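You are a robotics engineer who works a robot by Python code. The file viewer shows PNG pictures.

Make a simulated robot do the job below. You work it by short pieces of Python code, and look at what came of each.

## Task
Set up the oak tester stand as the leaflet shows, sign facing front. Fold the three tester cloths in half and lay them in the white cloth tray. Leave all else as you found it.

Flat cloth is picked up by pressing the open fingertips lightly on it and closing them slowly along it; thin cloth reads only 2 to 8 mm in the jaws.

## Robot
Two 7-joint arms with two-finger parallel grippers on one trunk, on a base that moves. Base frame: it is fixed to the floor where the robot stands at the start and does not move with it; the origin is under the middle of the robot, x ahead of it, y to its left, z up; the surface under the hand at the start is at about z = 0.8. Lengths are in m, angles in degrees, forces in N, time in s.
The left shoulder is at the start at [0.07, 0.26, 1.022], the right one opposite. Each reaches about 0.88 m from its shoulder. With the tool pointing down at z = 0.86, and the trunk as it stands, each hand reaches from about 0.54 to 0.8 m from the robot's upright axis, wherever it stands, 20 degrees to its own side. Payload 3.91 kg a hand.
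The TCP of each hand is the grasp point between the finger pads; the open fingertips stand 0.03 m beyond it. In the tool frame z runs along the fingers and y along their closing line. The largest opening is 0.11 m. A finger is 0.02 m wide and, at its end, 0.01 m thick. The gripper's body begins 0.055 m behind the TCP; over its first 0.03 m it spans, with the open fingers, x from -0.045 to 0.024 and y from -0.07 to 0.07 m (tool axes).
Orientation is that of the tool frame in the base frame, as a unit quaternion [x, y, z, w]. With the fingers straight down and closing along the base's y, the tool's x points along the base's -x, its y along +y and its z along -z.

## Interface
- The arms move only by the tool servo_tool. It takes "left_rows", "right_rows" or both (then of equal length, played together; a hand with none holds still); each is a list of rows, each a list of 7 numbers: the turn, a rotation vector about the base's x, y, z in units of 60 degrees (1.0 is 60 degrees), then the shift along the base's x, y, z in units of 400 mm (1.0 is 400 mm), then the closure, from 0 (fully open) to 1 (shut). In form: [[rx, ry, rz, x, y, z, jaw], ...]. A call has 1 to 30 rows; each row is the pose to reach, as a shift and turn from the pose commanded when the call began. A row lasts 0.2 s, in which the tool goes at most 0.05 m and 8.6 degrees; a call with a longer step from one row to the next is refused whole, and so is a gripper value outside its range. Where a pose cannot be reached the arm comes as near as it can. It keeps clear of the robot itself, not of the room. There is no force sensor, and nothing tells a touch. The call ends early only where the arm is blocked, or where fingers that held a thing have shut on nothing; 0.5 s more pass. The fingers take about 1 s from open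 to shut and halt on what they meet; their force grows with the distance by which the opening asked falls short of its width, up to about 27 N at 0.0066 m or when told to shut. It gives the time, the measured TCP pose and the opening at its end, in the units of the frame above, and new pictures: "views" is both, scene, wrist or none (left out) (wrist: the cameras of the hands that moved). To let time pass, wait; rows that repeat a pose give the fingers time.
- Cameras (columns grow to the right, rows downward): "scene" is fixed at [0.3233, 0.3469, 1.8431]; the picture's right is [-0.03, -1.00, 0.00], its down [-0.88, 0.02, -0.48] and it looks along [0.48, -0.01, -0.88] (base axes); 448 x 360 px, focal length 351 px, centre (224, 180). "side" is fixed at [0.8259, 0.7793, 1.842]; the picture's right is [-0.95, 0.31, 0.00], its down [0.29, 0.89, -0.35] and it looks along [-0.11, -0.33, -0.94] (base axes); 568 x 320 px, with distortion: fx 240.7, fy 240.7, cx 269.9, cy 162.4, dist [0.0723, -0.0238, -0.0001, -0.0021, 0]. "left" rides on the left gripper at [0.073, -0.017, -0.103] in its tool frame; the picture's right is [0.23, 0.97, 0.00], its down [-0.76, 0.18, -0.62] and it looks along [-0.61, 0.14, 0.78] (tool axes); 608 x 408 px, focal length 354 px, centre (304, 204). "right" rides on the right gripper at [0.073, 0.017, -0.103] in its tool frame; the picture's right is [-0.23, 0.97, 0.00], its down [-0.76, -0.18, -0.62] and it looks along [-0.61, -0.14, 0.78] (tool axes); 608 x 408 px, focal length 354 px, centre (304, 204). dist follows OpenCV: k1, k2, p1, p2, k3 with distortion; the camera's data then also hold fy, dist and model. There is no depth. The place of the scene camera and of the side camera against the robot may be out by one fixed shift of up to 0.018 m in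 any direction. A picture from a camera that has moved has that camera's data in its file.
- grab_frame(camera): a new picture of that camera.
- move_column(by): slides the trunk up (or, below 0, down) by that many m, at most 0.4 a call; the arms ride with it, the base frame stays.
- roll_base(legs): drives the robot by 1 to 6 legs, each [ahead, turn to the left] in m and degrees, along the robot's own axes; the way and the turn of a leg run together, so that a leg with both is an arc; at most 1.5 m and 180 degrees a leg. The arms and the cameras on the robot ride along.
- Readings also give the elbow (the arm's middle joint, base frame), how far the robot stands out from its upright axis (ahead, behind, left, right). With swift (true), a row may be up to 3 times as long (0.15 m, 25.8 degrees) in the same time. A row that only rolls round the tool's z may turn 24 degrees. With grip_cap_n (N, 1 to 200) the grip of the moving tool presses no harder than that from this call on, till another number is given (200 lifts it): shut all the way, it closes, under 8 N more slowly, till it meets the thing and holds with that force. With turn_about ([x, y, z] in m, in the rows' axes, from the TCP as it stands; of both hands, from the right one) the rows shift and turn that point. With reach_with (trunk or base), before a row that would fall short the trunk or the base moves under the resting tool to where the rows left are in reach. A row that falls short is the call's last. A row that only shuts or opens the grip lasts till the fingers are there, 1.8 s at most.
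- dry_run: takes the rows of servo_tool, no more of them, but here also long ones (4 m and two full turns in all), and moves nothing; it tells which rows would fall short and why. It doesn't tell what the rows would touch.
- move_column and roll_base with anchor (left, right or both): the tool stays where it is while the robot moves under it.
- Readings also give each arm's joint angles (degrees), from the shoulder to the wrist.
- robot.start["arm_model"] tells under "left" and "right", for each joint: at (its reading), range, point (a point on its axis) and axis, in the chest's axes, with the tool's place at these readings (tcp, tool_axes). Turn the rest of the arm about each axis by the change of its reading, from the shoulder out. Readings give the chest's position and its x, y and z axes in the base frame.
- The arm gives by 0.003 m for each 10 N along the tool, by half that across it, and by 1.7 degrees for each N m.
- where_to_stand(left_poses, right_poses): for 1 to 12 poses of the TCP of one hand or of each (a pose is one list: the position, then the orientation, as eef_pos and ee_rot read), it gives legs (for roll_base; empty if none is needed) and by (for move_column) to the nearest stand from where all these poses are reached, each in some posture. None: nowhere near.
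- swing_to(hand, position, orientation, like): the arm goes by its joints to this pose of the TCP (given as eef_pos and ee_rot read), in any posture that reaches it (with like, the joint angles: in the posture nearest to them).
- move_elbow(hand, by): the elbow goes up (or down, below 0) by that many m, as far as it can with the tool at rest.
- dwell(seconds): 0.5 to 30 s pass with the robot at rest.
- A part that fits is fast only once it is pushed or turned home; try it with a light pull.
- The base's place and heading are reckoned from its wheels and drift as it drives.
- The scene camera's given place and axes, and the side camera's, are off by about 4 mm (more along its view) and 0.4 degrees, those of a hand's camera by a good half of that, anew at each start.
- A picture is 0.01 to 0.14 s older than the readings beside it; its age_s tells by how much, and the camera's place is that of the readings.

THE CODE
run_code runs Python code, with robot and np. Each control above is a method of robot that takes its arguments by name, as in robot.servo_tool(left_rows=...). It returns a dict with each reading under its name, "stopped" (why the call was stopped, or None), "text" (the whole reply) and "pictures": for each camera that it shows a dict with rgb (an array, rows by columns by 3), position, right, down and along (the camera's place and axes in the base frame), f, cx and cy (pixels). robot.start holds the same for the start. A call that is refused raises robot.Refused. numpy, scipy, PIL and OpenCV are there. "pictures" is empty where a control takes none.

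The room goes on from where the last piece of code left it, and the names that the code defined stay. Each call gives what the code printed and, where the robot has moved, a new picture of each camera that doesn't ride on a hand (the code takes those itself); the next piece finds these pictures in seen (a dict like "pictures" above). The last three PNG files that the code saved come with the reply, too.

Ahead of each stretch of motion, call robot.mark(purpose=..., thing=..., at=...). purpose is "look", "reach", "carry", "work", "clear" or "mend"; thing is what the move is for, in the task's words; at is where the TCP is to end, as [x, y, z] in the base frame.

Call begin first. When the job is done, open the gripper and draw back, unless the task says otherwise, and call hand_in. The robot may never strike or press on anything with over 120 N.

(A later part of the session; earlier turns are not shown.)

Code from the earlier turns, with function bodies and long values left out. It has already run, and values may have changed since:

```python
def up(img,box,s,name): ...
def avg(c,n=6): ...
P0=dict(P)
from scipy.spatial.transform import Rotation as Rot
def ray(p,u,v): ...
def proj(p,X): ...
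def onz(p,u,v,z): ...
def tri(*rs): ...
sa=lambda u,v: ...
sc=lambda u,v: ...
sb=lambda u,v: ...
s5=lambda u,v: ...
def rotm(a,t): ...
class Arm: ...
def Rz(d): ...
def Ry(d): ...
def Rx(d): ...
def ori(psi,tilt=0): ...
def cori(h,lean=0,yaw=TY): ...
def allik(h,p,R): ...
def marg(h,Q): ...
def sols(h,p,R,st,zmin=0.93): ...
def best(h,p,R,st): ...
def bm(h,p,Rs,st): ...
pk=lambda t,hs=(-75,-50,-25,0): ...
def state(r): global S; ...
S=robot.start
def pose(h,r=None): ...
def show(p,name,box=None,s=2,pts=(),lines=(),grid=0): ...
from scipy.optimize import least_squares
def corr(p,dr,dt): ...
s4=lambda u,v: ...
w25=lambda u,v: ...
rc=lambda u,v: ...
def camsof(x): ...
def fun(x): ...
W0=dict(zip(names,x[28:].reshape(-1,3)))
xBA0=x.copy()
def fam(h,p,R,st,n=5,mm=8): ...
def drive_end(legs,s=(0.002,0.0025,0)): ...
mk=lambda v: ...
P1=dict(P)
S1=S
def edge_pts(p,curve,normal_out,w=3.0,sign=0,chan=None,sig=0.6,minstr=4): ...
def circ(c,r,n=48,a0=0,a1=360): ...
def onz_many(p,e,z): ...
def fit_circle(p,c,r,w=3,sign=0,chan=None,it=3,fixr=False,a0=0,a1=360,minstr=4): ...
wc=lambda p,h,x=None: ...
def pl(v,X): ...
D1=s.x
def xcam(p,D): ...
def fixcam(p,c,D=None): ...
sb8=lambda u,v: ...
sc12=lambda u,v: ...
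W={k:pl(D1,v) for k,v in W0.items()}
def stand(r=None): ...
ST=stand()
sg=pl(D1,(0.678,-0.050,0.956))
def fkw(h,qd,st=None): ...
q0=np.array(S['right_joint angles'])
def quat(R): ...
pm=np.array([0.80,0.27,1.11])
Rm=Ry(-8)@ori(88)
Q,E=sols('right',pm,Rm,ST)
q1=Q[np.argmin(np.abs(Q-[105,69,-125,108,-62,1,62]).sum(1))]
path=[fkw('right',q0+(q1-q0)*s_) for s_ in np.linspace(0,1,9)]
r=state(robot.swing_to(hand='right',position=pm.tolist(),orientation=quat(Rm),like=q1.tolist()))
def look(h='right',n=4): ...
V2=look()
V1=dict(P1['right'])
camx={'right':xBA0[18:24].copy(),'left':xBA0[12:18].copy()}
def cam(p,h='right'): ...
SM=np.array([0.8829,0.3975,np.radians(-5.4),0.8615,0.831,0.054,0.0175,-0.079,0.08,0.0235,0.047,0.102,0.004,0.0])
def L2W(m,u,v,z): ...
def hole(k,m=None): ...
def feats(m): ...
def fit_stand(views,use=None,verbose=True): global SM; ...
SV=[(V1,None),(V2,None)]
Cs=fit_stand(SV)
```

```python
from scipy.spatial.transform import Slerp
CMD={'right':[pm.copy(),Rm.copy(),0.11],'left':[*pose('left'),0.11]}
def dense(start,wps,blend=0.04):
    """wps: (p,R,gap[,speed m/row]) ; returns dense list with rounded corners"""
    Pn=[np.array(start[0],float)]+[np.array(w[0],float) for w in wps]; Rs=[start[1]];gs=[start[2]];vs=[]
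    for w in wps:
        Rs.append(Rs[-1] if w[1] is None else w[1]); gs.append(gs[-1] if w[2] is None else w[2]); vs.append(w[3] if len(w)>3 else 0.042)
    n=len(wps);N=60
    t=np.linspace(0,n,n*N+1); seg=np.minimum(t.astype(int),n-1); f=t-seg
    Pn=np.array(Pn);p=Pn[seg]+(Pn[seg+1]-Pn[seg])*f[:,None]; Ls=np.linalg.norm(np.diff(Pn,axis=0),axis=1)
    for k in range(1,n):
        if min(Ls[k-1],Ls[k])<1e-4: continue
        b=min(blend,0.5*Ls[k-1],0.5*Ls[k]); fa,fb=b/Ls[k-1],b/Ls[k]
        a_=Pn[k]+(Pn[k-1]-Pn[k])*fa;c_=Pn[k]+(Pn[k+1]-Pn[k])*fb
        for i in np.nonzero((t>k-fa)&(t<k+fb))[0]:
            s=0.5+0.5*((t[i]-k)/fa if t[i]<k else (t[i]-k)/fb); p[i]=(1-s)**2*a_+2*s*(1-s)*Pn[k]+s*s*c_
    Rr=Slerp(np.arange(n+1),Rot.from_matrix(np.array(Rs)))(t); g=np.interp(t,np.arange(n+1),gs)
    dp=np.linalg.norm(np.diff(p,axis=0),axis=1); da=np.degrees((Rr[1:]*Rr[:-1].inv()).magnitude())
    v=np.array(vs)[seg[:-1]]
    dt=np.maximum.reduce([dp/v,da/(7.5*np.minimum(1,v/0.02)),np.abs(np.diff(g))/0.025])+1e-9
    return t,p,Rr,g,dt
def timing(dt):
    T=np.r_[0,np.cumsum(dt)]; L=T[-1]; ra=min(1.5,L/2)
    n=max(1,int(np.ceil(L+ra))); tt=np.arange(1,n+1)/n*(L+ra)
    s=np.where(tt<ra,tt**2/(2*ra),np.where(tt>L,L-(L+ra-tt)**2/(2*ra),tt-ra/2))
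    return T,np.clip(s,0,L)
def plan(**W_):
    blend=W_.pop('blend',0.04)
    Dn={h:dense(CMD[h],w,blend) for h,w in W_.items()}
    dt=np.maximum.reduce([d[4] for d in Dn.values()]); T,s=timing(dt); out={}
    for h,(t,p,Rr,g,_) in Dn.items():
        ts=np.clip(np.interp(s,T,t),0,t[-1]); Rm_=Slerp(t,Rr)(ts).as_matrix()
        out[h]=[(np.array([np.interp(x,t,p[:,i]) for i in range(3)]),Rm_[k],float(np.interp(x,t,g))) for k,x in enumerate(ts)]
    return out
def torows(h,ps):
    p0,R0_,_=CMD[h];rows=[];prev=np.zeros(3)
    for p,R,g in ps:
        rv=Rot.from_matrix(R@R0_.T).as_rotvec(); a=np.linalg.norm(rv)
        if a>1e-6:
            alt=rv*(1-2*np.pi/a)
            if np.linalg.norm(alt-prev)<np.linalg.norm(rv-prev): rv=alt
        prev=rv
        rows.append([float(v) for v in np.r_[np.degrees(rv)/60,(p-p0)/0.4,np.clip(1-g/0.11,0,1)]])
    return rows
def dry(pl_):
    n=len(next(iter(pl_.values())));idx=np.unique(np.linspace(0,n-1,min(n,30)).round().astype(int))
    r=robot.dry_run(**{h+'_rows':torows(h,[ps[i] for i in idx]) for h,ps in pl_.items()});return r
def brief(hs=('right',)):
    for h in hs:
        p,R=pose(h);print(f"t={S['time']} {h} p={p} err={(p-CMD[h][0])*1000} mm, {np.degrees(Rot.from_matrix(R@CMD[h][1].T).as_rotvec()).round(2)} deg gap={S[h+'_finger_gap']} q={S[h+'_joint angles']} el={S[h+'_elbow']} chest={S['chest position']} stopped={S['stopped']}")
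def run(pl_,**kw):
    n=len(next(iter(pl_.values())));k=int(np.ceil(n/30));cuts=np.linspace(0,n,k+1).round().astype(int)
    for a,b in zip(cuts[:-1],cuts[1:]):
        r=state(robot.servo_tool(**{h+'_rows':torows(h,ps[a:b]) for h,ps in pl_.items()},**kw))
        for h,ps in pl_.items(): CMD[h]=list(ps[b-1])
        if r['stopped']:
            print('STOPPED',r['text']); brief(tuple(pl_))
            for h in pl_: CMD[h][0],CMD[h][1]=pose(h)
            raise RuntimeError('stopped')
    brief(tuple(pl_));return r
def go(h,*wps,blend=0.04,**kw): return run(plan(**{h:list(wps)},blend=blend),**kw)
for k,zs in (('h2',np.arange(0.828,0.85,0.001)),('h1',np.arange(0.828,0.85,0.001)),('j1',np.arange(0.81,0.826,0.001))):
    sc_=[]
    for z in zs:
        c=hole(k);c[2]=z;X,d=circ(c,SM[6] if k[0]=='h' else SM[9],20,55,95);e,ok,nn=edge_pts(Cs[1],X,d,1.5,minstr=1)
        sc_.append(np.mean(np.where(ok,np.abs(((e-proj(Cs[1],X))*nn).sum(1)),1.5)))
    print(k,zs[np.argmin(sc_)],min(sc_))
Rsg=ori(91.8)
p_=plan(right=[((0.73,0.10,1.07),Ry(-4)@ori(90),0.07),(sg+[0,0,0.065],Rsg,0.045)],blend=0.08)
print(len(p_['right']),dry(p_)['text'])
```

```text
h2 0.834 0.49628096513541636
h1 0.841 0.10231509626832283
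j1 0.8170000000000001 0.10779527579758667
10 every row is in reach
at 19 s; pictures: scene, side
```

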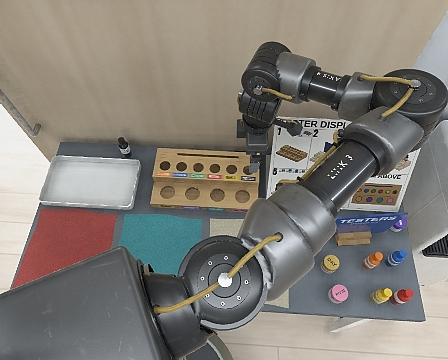

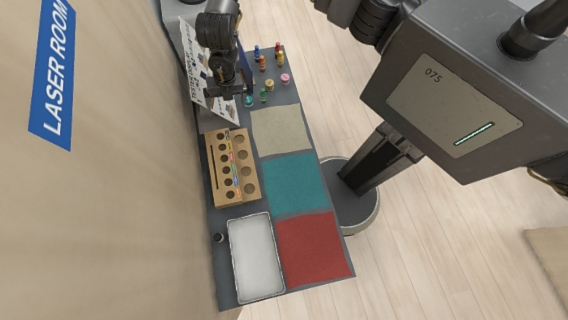

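```python
run(p_)
V3=look()
ev=Rz(91.8)[:,0];eu=Rz(1.8)[:,0]
sL,sR=pl(D1,W0['signL']),pl(D1,W0['signR']);bL=pl(D1,W0['signBL']);bR=pl(D1,(0.6807,-0.1507,0.8075))
show(cam(V3),'a.png',(0,0,608,300),2.5,lines=[np.linspace((sL+sR)/2,sL,5),[sL,bL],np.linspace(bL,(bL+bR)/2,4)],pts=[W[k] for k in('green','day','teal','pink')])
```

```text
t=21.4 right p=[ 0.664  -0.0466  1.021 ] err=[0.1639 0.1321 0.    ] mm, [ 0.   -0.16  0.14] deg gap=0.0467 q=[89.6, 108.9, -114.3, 87.7, -65.2, 1.1, -0.4] el=[0.451, -0.018, 1.385] chest=[0.2353, 0.5714, 1.3969] stopped=None
at 21 s; pictures: scene, side, a.png
```

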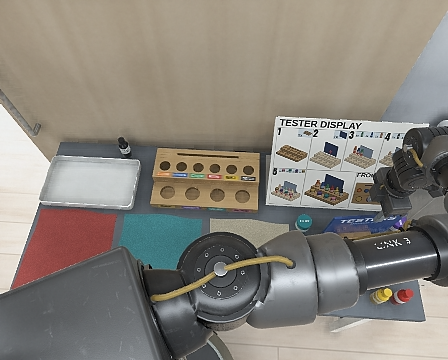

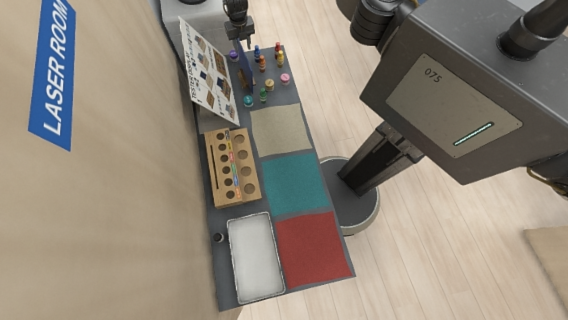

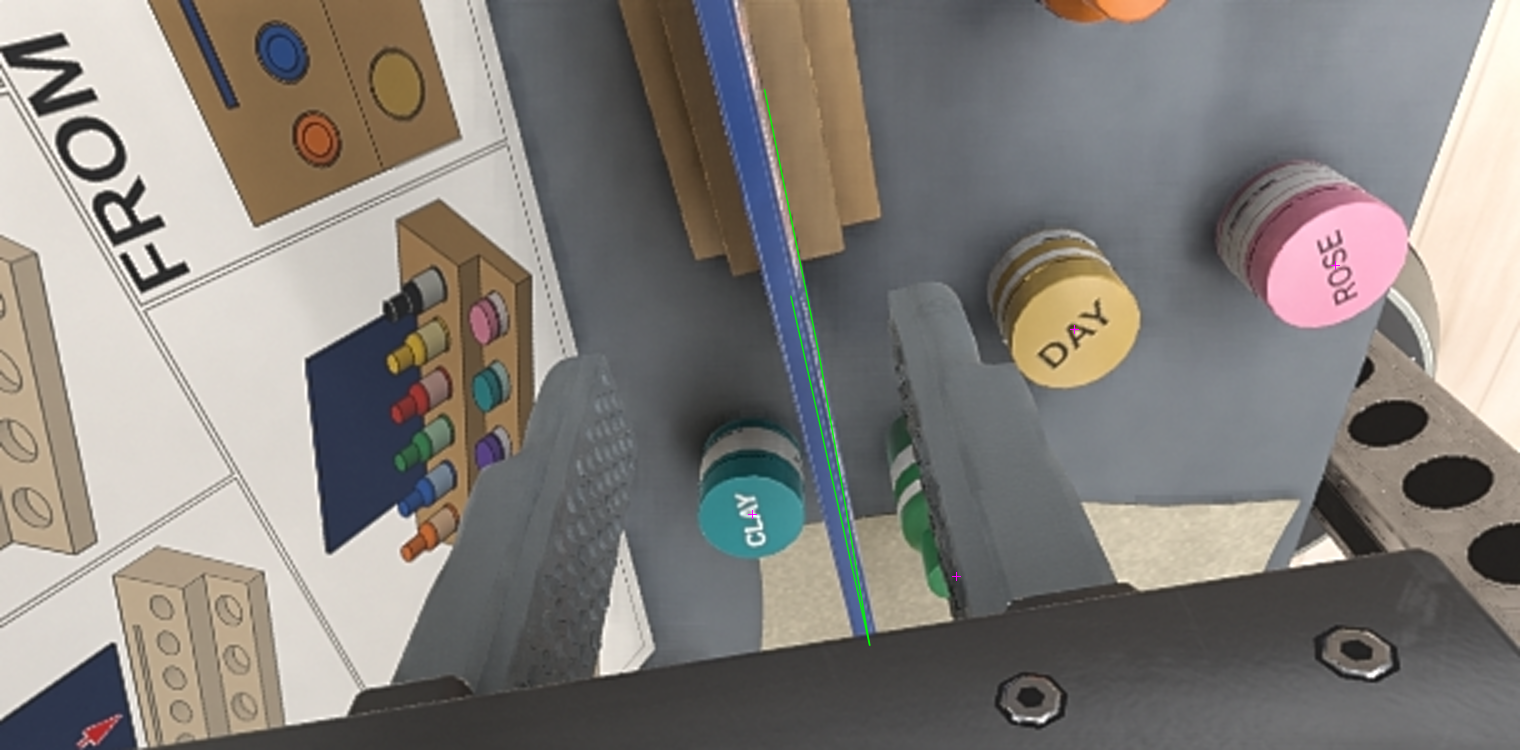

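```python
c3=cam(V3)
show(c3,'a.png',(290,130,380,260),10)
show(c3,'b.png',(240,0,370,120),9)
for k in('day','teal','pink'):
    f=fit_circle(c3,W[k],0.022,w=4,a0=20,a1=160);print(k,f,W[k])
    f=fit_circle(c3,W[k],0.022,w=4);print(k,f)
```

```text
day (array([0.5698, 0.0443, 0.8418]), np.float64(0.021866324056220618), 60, 0.07616673282522317) [0.5698 0.0426 0.8418]
day (array([0.5697, 0.0444, 0.8418]), np.float64(0.021827727755915082), 59, 0.09421010704003044)
teal (array([0.6984, 0.1045, 0.8418]), np.float64(0.02196667687855519), 60, 0.11185160164727156) [0.6972 0.1028 0.8418]
teal (array([0.6982, 0.1047, 0.8418]), np.float64(0.021845003019558558), 60, 0.12225306773506854)
pink (array([0.4845, 0.0361, 0.8418]), np.float64(0.021850618118125727), 60, 0.08558525052958928) [0.4851 0.035  0.8418]
pink (array([0.4845, 0.036 , 0.8418]), np.float64(0.021872492297226927), 59, 0.08777632982402347)
at 21 s; pictures: a.png, b.png
```

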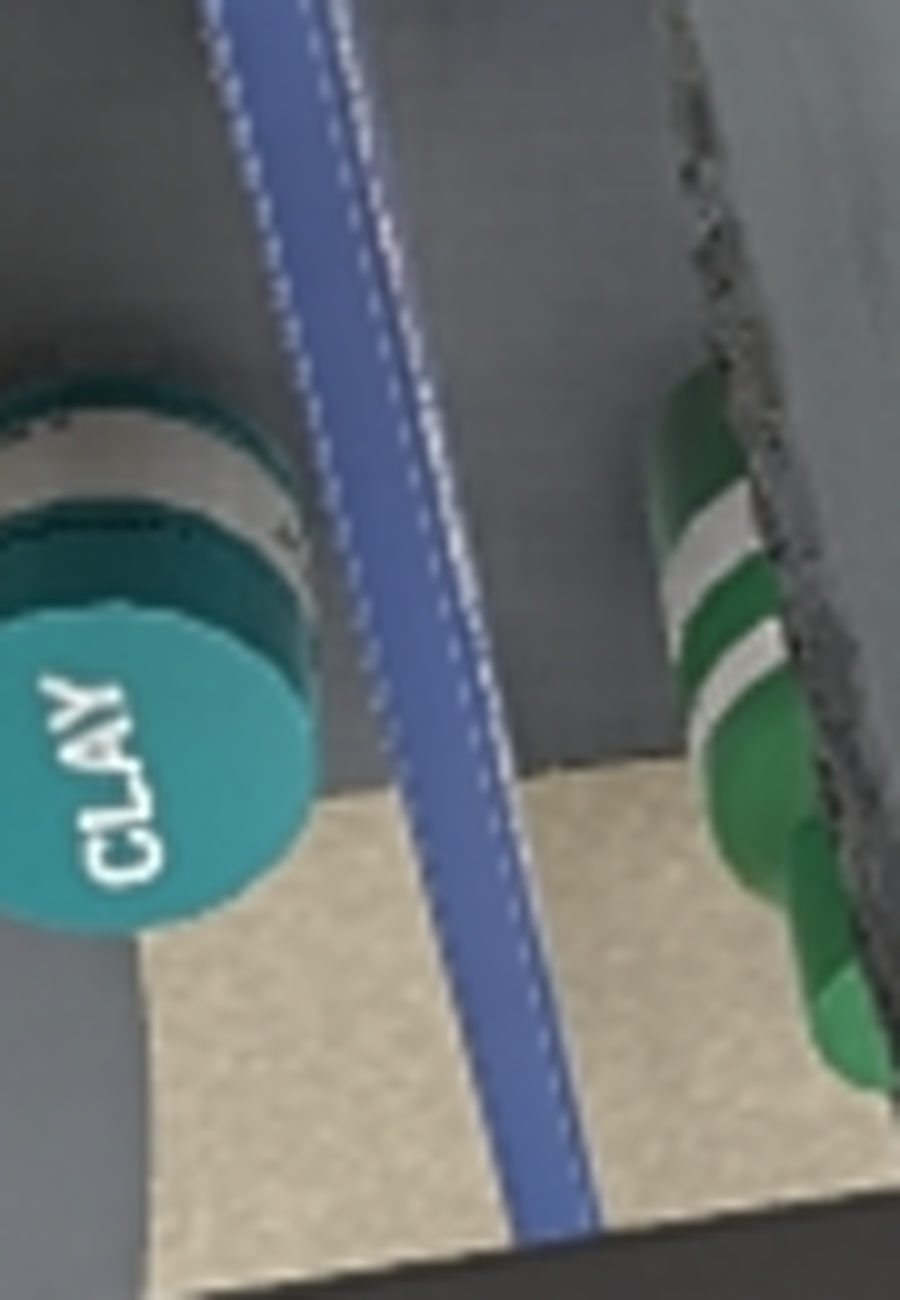

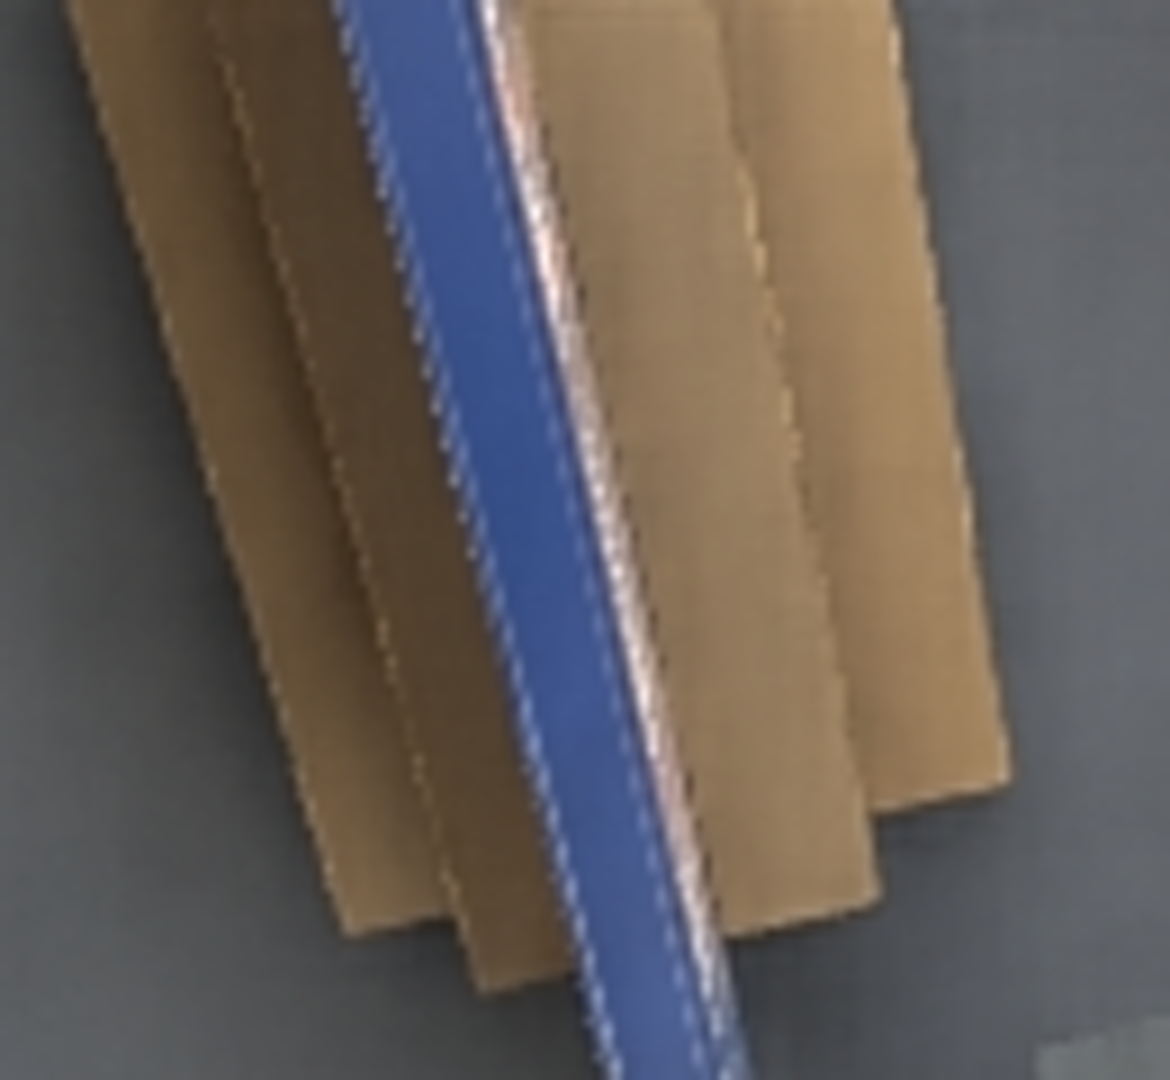

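```python
b9=lambda u,v:(240+u/9,v/9); a10=lambda u,v:(290+u/10,130+v/10)
for z in (0.806,0.808):print('plate',z,onz(c3,*b9(345,937),z),onz(c3,*b9(1010,780),z))
for z in (0.826,0.828,0.83):print('block',z,onz(c3,*b9(483,995),z),onz(c3,*b9(880,897),z))
print('top face',[onz(c3,*uv,0.9665) for uv in (b9(336,5),b9(478,5),a10(513,1240),a10(597,1230))])
# start view: sign relative to holder and DAY lid
c0=cam(P0['right'])
f=fit_circle(c0,W0['day']*[1,1,0]+[0,0,0.8418],0.022,a0=60,a1=300+60,w=4);print('day start',f)
for n_,uv,z in (('plateL',rc(846,316),0.807),('blockFL',rc(866,420),0.828),('blockFR',rc(456,510),0.828),('blockBL',rc(879,473),0.828),('blockBR',rc(476,556),0.828),('signBL',rc(1074,381),0.807),('signBR',rc(302,542),0.807)): print(n_,onz(c0,*uv,z),pl(D1,onz(c0,*uv,z)))
show(c0,'a.png',(215,160,430,240),7)
```

```text
plate 0.806 [0.7    0.0066 0.806 ] [0.6301 0.0034 0.806 ]
plate 0.808 [0.6997 0.0058 0.808 ] [0.6302 0.0026 0.808 ]
block 0.826 [0.6848 0.0071 0.826 ] [0.6449 0.0047 0.826 ]
block 0.828 [0.6846 0.0063 0.828 ] [0.645  0.0038 0.828 ]
block 0.83 [0.6844 0.0054 0.83  ] [0.645 0.003 0.83 ]
top face [array([ 0.6649, -0.0983,  0.9665]), array([ 0.6589, -0.0971,  0.9665]), array([0.6587, 0.0484, 0.9665]), array([0.6533, 0.0485, 0.9665])]
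day start (array([0.5833, 0.0406, 0.8418]), np.float64(0.021953522437579857), 52, 0.09745122632476809)
plateL [0.6423 0.0001 0.807 ] [0.6284 0.0036 0.807 ]
blockFL [0.6571 0.0001 0.828 ] [0.6432 0.0035 0.828 ]
blockFR [ 0.662  -0.0987  0.828 ] [ 0.6476 -0.0954  0.828 ]
blockBL [0.6734 0.0012 0.828 ] [0.6595 0.0045 0.828 ]
blockBR [ 0.6774 -0.0983  0.828 ] [ 0.663  -0.0951  0.828 ]
signBL [0.6732 0.0513 0.807 ] [0.6595 0.0546 0.807 ]
signBR [ 0.6803 -0.1487  0.807 ] [ 0.6657 -0.1455  0.807 ]
at 21 s; pictures: a.png
```

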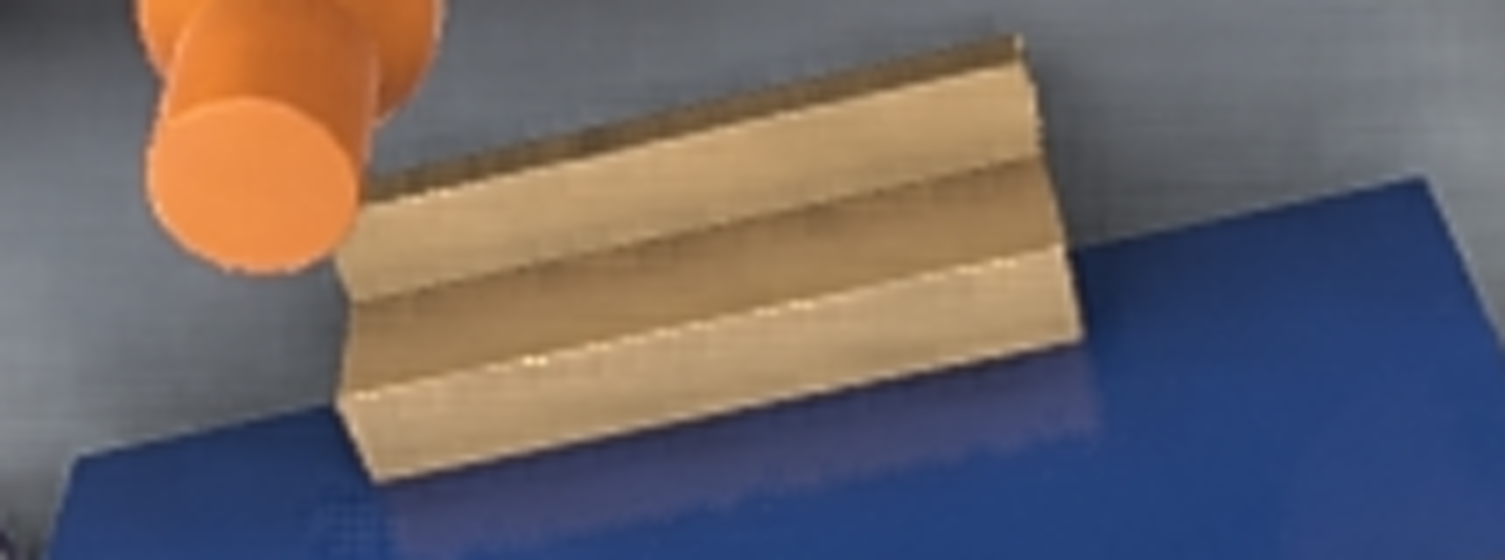

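```python
sg=np.array([0.6665,-0.045,0.956]);Rsg=ori(92.3)
robot.mark(purpose='reach',thing='sign',at=sg.tolist())
go('right',(sg,Rsg,0.032,0.025))
def grip(h,gap=0.0,**kw):
    p,R,g=CMD[h]; return run({h:[(p,R,gap)]},**kw)
grip('right',0.0)
V4=look();show(V4,'a.png',(0,0,608,300),2.5)
slot=L2W(SM,SM[10],SM[13],SM[3]);print(slot)
Rsl=ori(90+np.degrees(SM[2]))
p_=plan(right=[(sg+[0,0,0.035],Rsg,0,0.02),(sg+[0.005,0.01,0.115],Rsg,0),((0.775,0.31,1.075),Ry(-8)@ori(88),0),(slot+[0,0,0.149+0.03],Rsl,0)],blend=0.07)
print(len(p_['right']),dry(p_)['text'])
for p,R,g in p_['right']: print(p, p+0.149*R[:,2]+0.1*R[:,0])
```

```text
t=22.9 right p=[ 0.667  -0.0454  0.9557] err=[ 0.5 -0.4 -0.3] mm, [0.08 0.24 0.13] deg gap=0.0308 q=[87.7, 101.6, -131.1, 82.8, -47.1, 5.5, 3.3] el=[0.494, -0.009, 1.378] chest=[0.2352, 0.5713, 1.3962] stopped=None
t=23.7 right p=[ 0.6662 -0.0456  0.9564] err=[-0.3 -0.6  0.4] mm, [0.08 0.24 0.13] deg gap=0.0057 q=[87.7, 101.8, -130.9, 82.9, -47.3, 5.4, 3.2] el=[0.492, -0.01, 1.378] chest=[0.2353, 0.5712, 1.3962] stopped=None
[0.9288 0.3944 0.8623]
18 every row is in reach
[ 0.6665 -0.045   0.9623] [ 0.6705 -0.1449  0.8133]
[ 0.6665 -0.0449  0.9799] [ 0.6705 -0.1448  0.8309]
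[ 0.6676 -0.0428  1.0086] [ 0.6716 -0.1427  0.8596]
[ 0.6708 -0.0354  1.0485] [ 0.6748 -0.1353  0.8995]
[ 0.6805 -0.0048  1.0708] [ 0.6857 -0.1047  0.9218]
[0.6923 0.0343 1.0718] [ 0.699  -0.0655  0.9228]
[0.704  0.0735 1.0723] [ 0.7122 -0.0263  0.9234]
[0.7158 0.1127 1.0727] [0.7255 0.0128 0.9239]
[0.7275 0.1518 1.0732] [0.7388 0.052  0.9245]
[0.7393 0.191  1.0736] [0.752  0.0912 0.925 ]
[0.751  0.2301 1.0741] [0.7653 0.1303 0.9257]
[0.7647 0.2687 1.074 ] [0.7804 0.1688 0.9257]
[0.7863 0.3031 1.0713] [0.8033 0.2031 0.9232]
[0.8158 0.3308 1.0659] [0.8263 0.2308 0.9173]
[0.8503 0.3513 1.0585] [0.8546 0.2514 0.9095]
[0.8855 0.3707 1.0508] [0.8838 0.2708 0.9017]
[0.9174 0.3882 1.0438] [0.9101 0.2885 0.8947]
[0.9288 0.3944 1.0413] [0.9196 0.2949 0.8923]
at 24 s; pictures: scene, side, a.png
```

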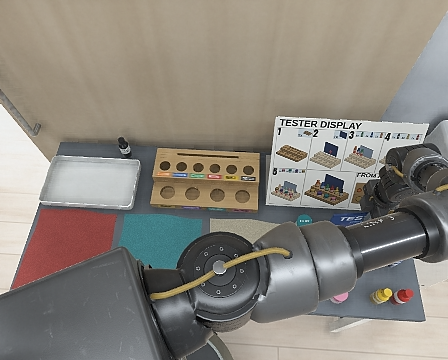

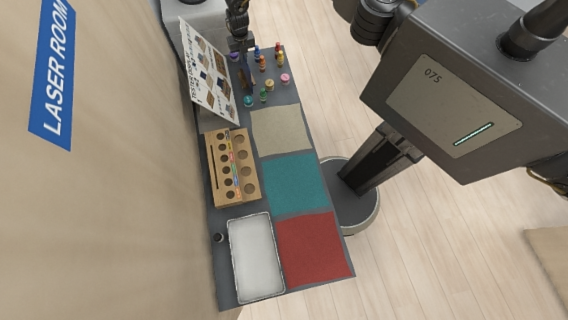

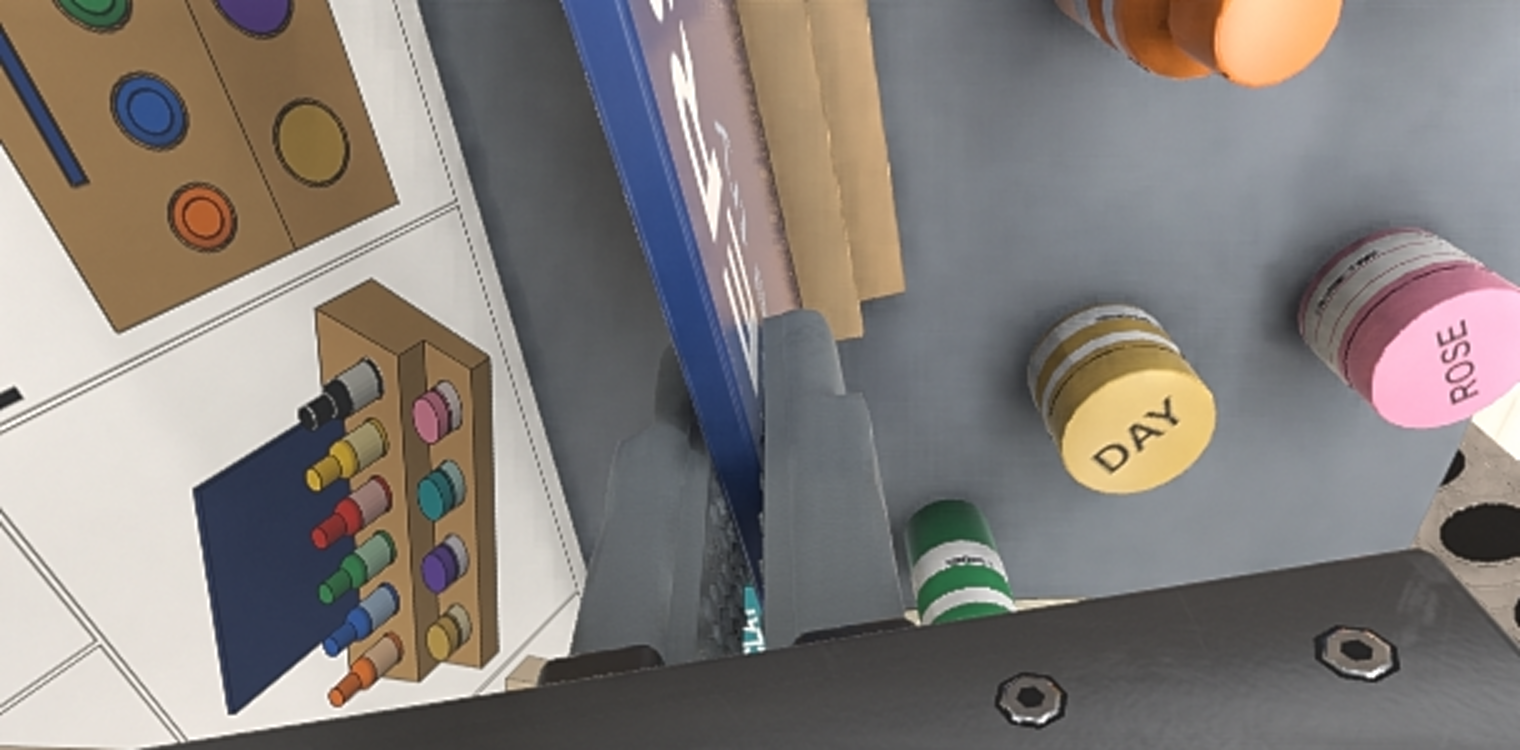

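```python
tg,Rg=pose('right')
HS=0.9564-0.807   # TCP to bottom edge
vS=0.0005        # sign's middle lies this far toward +v from the TCP
def sign_pose(vc,zc,roll,du=0,dyaw=0):
    """pose that puts the sign's +v bottom corner at slot coordinate vc, height zc"""
    R=Rz(np.degrees(SM[2])+dyaw)@Rx(-roll)@ori(90)
    c=L2W(SM,SM[10]+du,SM[13]+vc,zc)
    return c-R@np.array([-(0.1+vS),0,HS]),R
pa,Ra=sign_pose(0.096,SM[3]+0.012,4);print(pa,pa+Ra@[0.1,0,HS],pa+Ra@[-0.1,0,HS])
robot.mark(purpose='carry',thing='sign',at=(slot+[0,0,HS-0.025]).tolist())
p_=plan(right=[(sg+[0,0,0.035],Rsg,0,0.02),(sg+[0.005,0.01,0.115],Rsg,0),((0.775,0.31,1.075),Ry(-8)@ori(88),0),(pa+[-0.004,0,0.025],Ra,0),(pa,Ra,0,0.02)],blend=0.07)
print(len(p_['right']),dry(p_)['text'])
run(p_)
V5=look();c5=cam(V5)
t,R=pose('right')
show(c5,'a.png',(130,0,480,260),4,lines=[v[0] for v in feats(SM).values()]+[[t+R@np.array([x,0.003,HS]) for x in (0.1,0,-0.1)]])
show(c5,'b.png',(200,0,380,140),8)
```

```text
[0.9293 0.4006 1.0303] [0.9192 0.2909 0.8883] [0.9376 0.4895 0.8743]
19 every row is in reach
t=28.0 right p=[0.929  0.4004 1.0298] err=[-0.3491 -0.1869 -0.5165] mm, [-0.06 -0.18 -0.07] deg gap=0.0057 q=[90.9, 39.6, -116.9, 72.1, -68.5, 6.4, 61.6] el=[0.769, 0.273, 1.389] chest=[0.2353, 0.571, 1.3977] stopped=None
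at 28 s; pictures: scene, side, a.png, b.png
```

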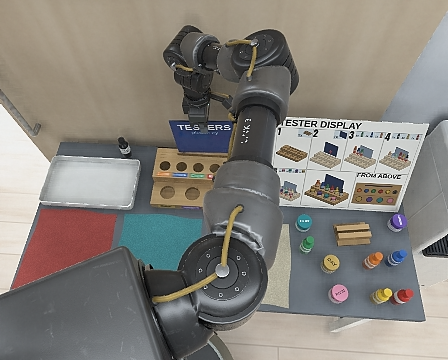

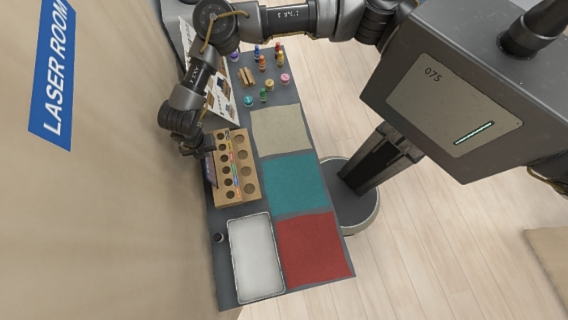

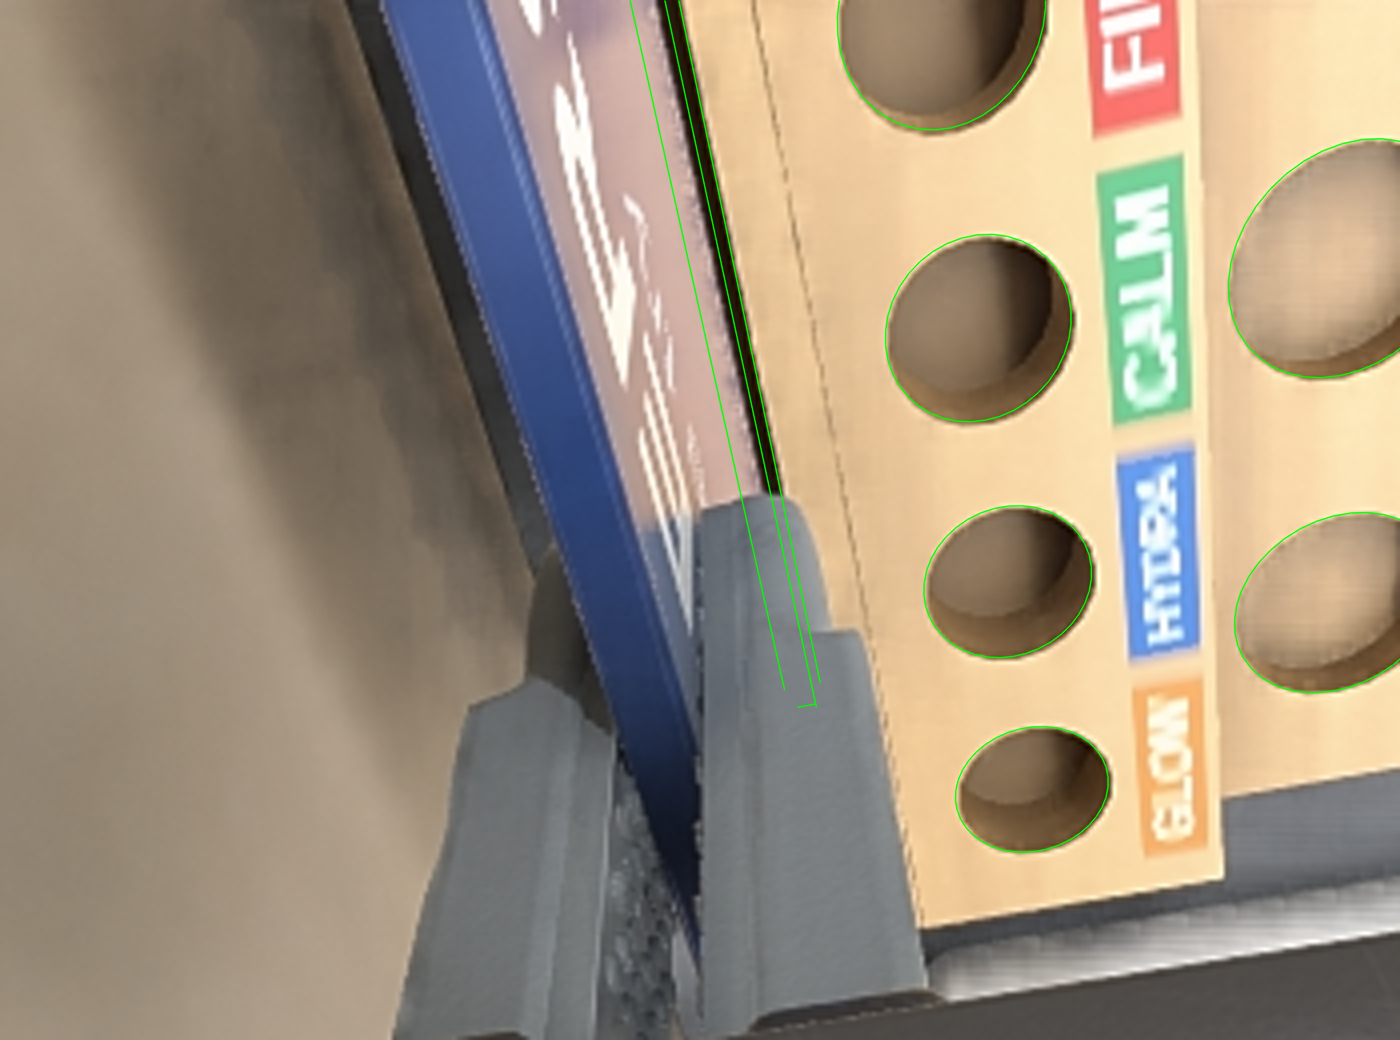

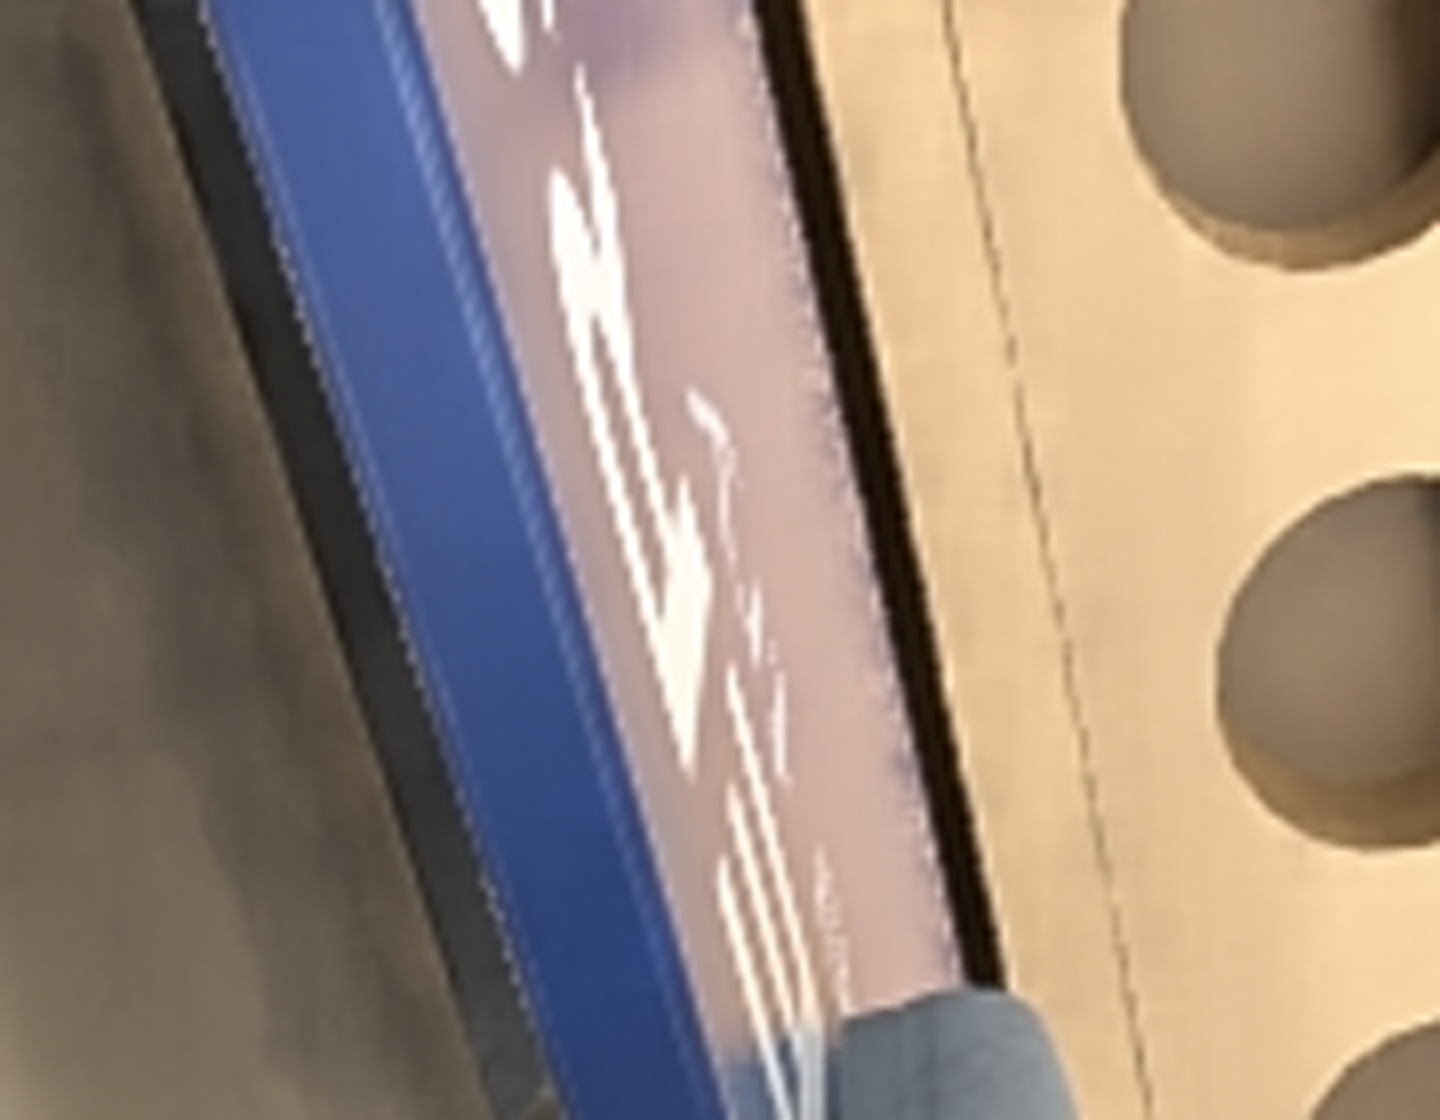

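```python
SV.append((V5,['h0','h1','h2','h3','j0','j1','sl-1']))
Cs=fit_stand(SV);c5f=Cs[-1]
def W2L(X,m=None):
    m=SM if m is None else m; X=np.array(X,float); d=X-[m[0],m[1],0]; return d@Rz(np.degrees(m[2]))
def tool_edge(c,t,R,y,z,xs,w=5,sign=0,dirn=1,chan=None):
    X=np.array([t+R@np.array([x,y,z]) for x in xs]); e,ok,nn=edge_pts(c,X,np.tile(dirn*R[:,1],(len(X),1)),w,sign,chan)
    out=[]
    for u,v in e[ok]:
        o,d=ray(c,u,v); out.append(o+d*((t+R[:,2]*z-o)@R[:,2])/(d@R[:,2]))
    return np.array(out)
t,R=pose('right')
B=tool_edge(c5f,t,R,0.001,HS,np.linspace(0.03,-0.04,40),3,-1,chan=[0,0,1])
Bt=(B-t)@R;print('bottom front edge in tool: y(x)=',np.polyfit(Bt[:,0],Bt[:,1],1),len(B))
Bl=W2L(B);k=np.polyfit(Bl[:,1],Bl[:,0]-SM[10],1);print('rel slot: u(v)=',k,np.degrees(k[0]),np.std(Bl[:,0]-SM[10]-np.polyval(k,Bl[:,1])))
T=tool_edge(c5f,t,R,-0.003,-0.0105,np.linspace(0.055,0.02,30),6,0,-1)
Tt=(T-t)@R;print('top back edge in tool',np.polyfit(Tt[:,0],Tt[:,1],1),len(T))
cs5=fixcam(avg('scene'),'scene');cd5=fixcam(avg('side'),'side')
rect=lambda y:[t+R@np.array([x,y,z]) for x,z in [(0.1-vS,-0.0105),(-0.1-vS,-0.0105),(-0.1-vS,HS),(0.1-vS,HS),(0.1-vS,-0.0105)]]
show(cs5,'a.png',(145,105,245,205),10,lines=[rect(0.002)]+[v[0] for v in feats(SM).values()])
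show(cs5,'b.png',(145,105,245,205),10)
```

```text
SM [ 0.882   0.3983 -0.0892  0.8617  0.8295  0.0539  0.0176 -0.0789  0.0799  0.0236  0.0469  0.1011  0.004  -0.0001] yaw -5.112915805689271
cam [ 0.0469  0.1532 -0.2383] [ 0.3388 -0.5616 -0.2011]
[[-0.02 -0.04  0.05  0.03  0.09 -0.14]
 [ 0.03  0.1  -0.12  0.18  0.03  0.38]
 [-0.01 -0.05  0.06 -0.19 -0.17 -0.26]]
med px 0.09292182876434896
bottom front edge in tool: y(x)= [-0.0018  0.0013] 40
rel slot: u(v)= [ 0.0025 -0.0011] 0.14364777490559696 6.021009956665604e-05
top back edge in tool [ 0.0152 -0.005 ] 12
at 28 s; pictures: a.png, b.png
```

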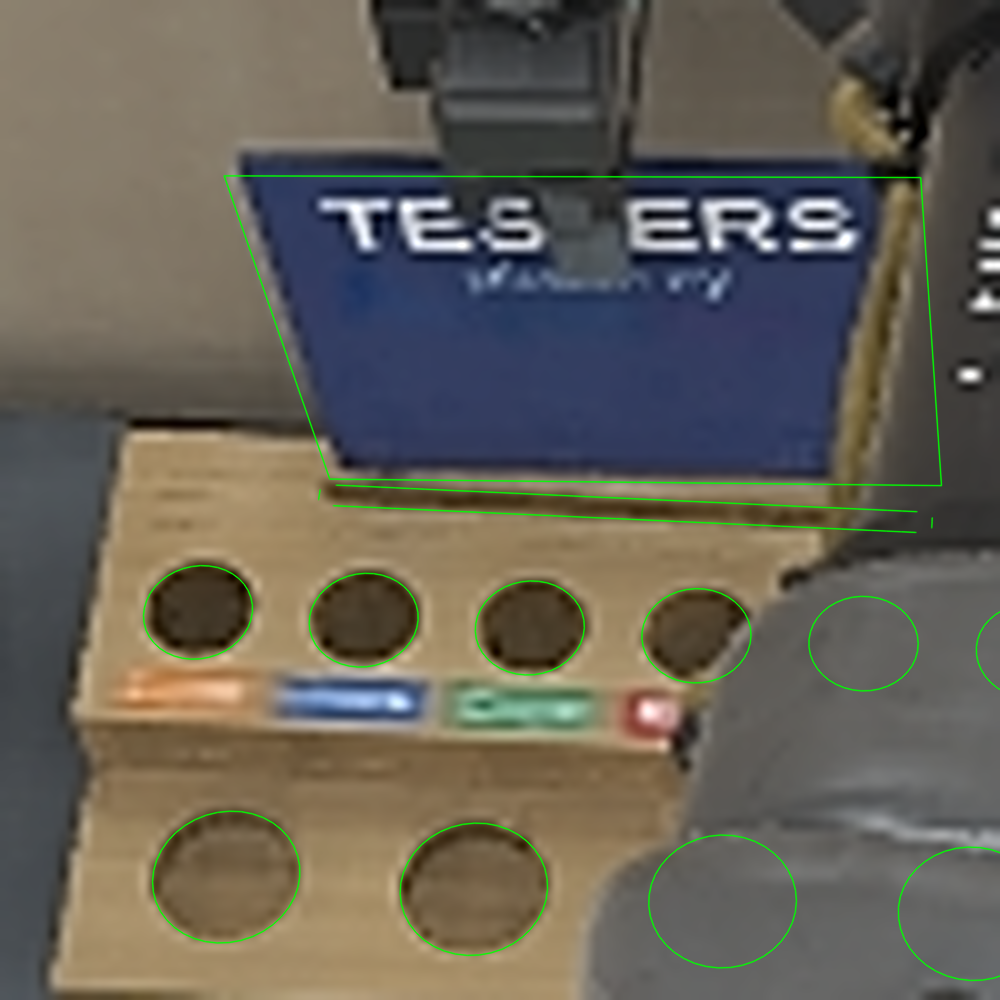

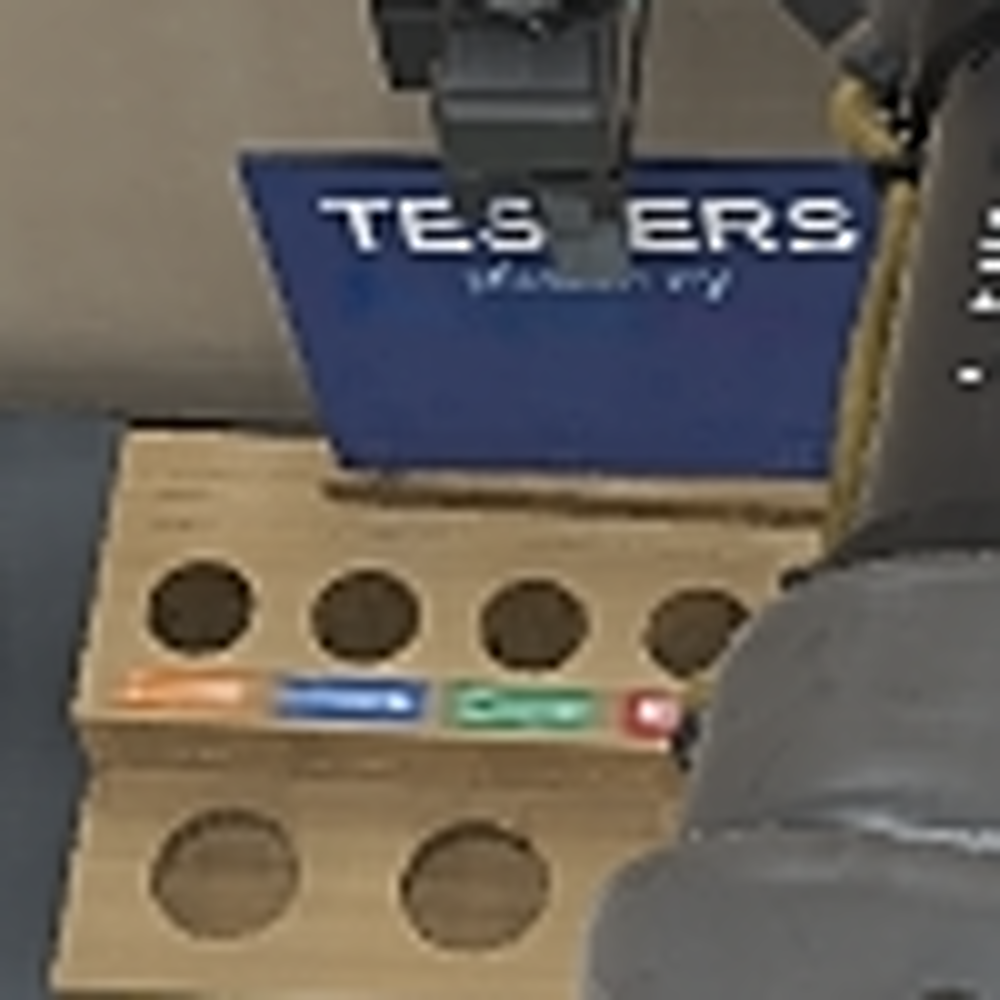

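```python
def align_fixed(c,keys):
    x=np.zeros(4)
    for w in (2,1.5):
        cc=corr(c,x[:3],np.zeros(3));F=feats(SM);ob=[(k,*edge_pts(cc,*F[k],w,1)) for k in keys]
        f=lambda x:np.r_[np.concatenate([(((proj(corr(c,x[:3],np.zeros(3)),F[k][0])-e)*nn).sum(1)+x[3])[ok]/0.2 for k,e,ok,nn in ob]),x[2]/0.003]
        x=least_squares(f,x,loss='cauchy',x_scale=[0.001,0.001,0.001,0.1]).x
    return corr(c,x[:3],np.zeros(3)),x[3]
cs5=fixcam(avg('scene',12),'scene')
csa,bias=align_fixed(cs5,['h0','h1','h2']);print('edge bias px (outward +)',bias)
def sign_left(csa,t,R,yoff):
    X=np.array([t+R@np.array([-0.1-vS,yoff,z]) for z in np.linspace(0.02,HS-0.005,40)])
    e,ok,nn=edge_pts(csa,X,np.tile(-R[:,0],(40,1)),2.5,1)
    return np.where(ok,((e-proj(csa,X))*nn).sum(1),np.nan)
d=sign_left(csa,t,R,0.0013);print(d.round(2),np.nanmedian(d[25:]))
X,dd=feats(SM)['se1'];e,ok,nn=edge_pts(csa,X,dd,2,1);print('slot end',((e-proj(csa,X))*nn).sum(1))
print('mm/px',1/np.linalg.norm(np.diff(proj(csa,[slot,slot+[0,0.001,0]]),axis=0)))
c3=cam(V3)
print('plate',onz(c3,*b9(345,937),0.8065),onz(c3,*b9(1010,780),0.8065),'block',onz(c3,*b9(483,995),0.828),onz(c3,*b9(880,897),0.828))
print('sign corner now',W2L(t+R@np.array([-0.1-vS,0,HS])))
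```

```text
edge bias px (outward +) -0.04220610628152993
[-0.81 -0.75 -0.88 -0.94 -0.86 -0.75 -0.71 -0.92 -0.88 -0.81 -0.71 -0.72 -0.89 -0.75 -0.76 -0.7  -0.71 -0.87 -0.83 -0.77 -0.69 -0.72 -0.9  -0.8
 -0.75 -0.65 -0.6  -0.82 -0.89 -0.52 -0.62   nan   nan  2.17 -0.41 -0.59 -0.61 -0.67 -0.82 -0.74] -0.6185340826450291
slot end [-0.1606 -0.1332 -0.1045 -0.0536  0.0054  0.0586]
mm/px 3.28818932967053
plate [0.7    0.0052 0.8065] [0.6302 0.0019 0.8065] block [0.6847 0.0051 0.828 ] [0.645  0.0026 0.828 ]
sign corner now [0.0475 0.096  0.8737]
at 28 s; pictures: none, as the robot has not moved
```

```python
vS=-0.0015;yS=-0.0017
def sign_pose(vc,zc,roll,du=0,dyaw=0.08):
    R=Rz(np.degrees(SM[2])+dyaw)@Rx(-roll)@ori(90)
    c=L2W(SM,SM[10]+du,SM[13]+vc,zc)
    return c-R@np.array([-(0.1+vS),yS,HS]),R
p1,R1=sign_pose(0.096,SM[3]+0.005,4,-0.0002);p2,R2=sign_pose(0.097,SM[3]-0.005,4,-0.0002)
go('right',(p1,R1,0,0.006),(p2,R2,0,0.004),blend=0.003)
def sign_check():
    V=look();c=cam(V);t,R=pose('right')
    B=tool_edge(c,t,R,0.001,HS,np.linspace(0.03,-0.04,40),3,-1,chan=[0,0,1]);Bt=(B-t)@R
    print('edge in tool',np.polyfit(Bt[:,0],Bt[:,1],1) if len(B)>3 else None,'corner',W2L(t+R@np.array([-0.1-vS,yS,HS]))-[SM[10],0,SM[3]],'other',W2L(t+R@np.array([0.1-vS,yS,HS]))-[SM[10],0,SM[3]])
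    show(c,'a.png',(200,0,380,140),7)
    cs_=fixcam(avg('scene',10),'scene');csa,_=align_fixed(cs_,['h0','h1','h2']);d=sign_left(csa,t,R,0.0013);print('left edge px',np.nanmedian(d[:12]),np.nanmedian(d[18:30]))
    show(csa,'b.png',(145,105,245,205),9)
    return V
V6=sign_check()
```

```text
t=29.5 right p=[0.9281 0.404  1.0127] err=[0.3542 0.681  0.1246] mm, [-0.06 -0.18 -0.15] deg gap=0.0057 q=[88.8, 38.8, -116.8, 70.7, -67.0, 5.8, 61.4] el=[0.77, 0.278, 1.377] chest=[0.2355, 0.5716, 1.3977] stopped=None
edge in tool [0.0004 0.0017] corner [ 0.0008  0.0975 -0.0049] other [ 0.0005 -0.102   0.0092]
left edge px 0.030380724686286 0.13413720677901747
at 30 s; pictures: scene, side, a.png, b.png
```

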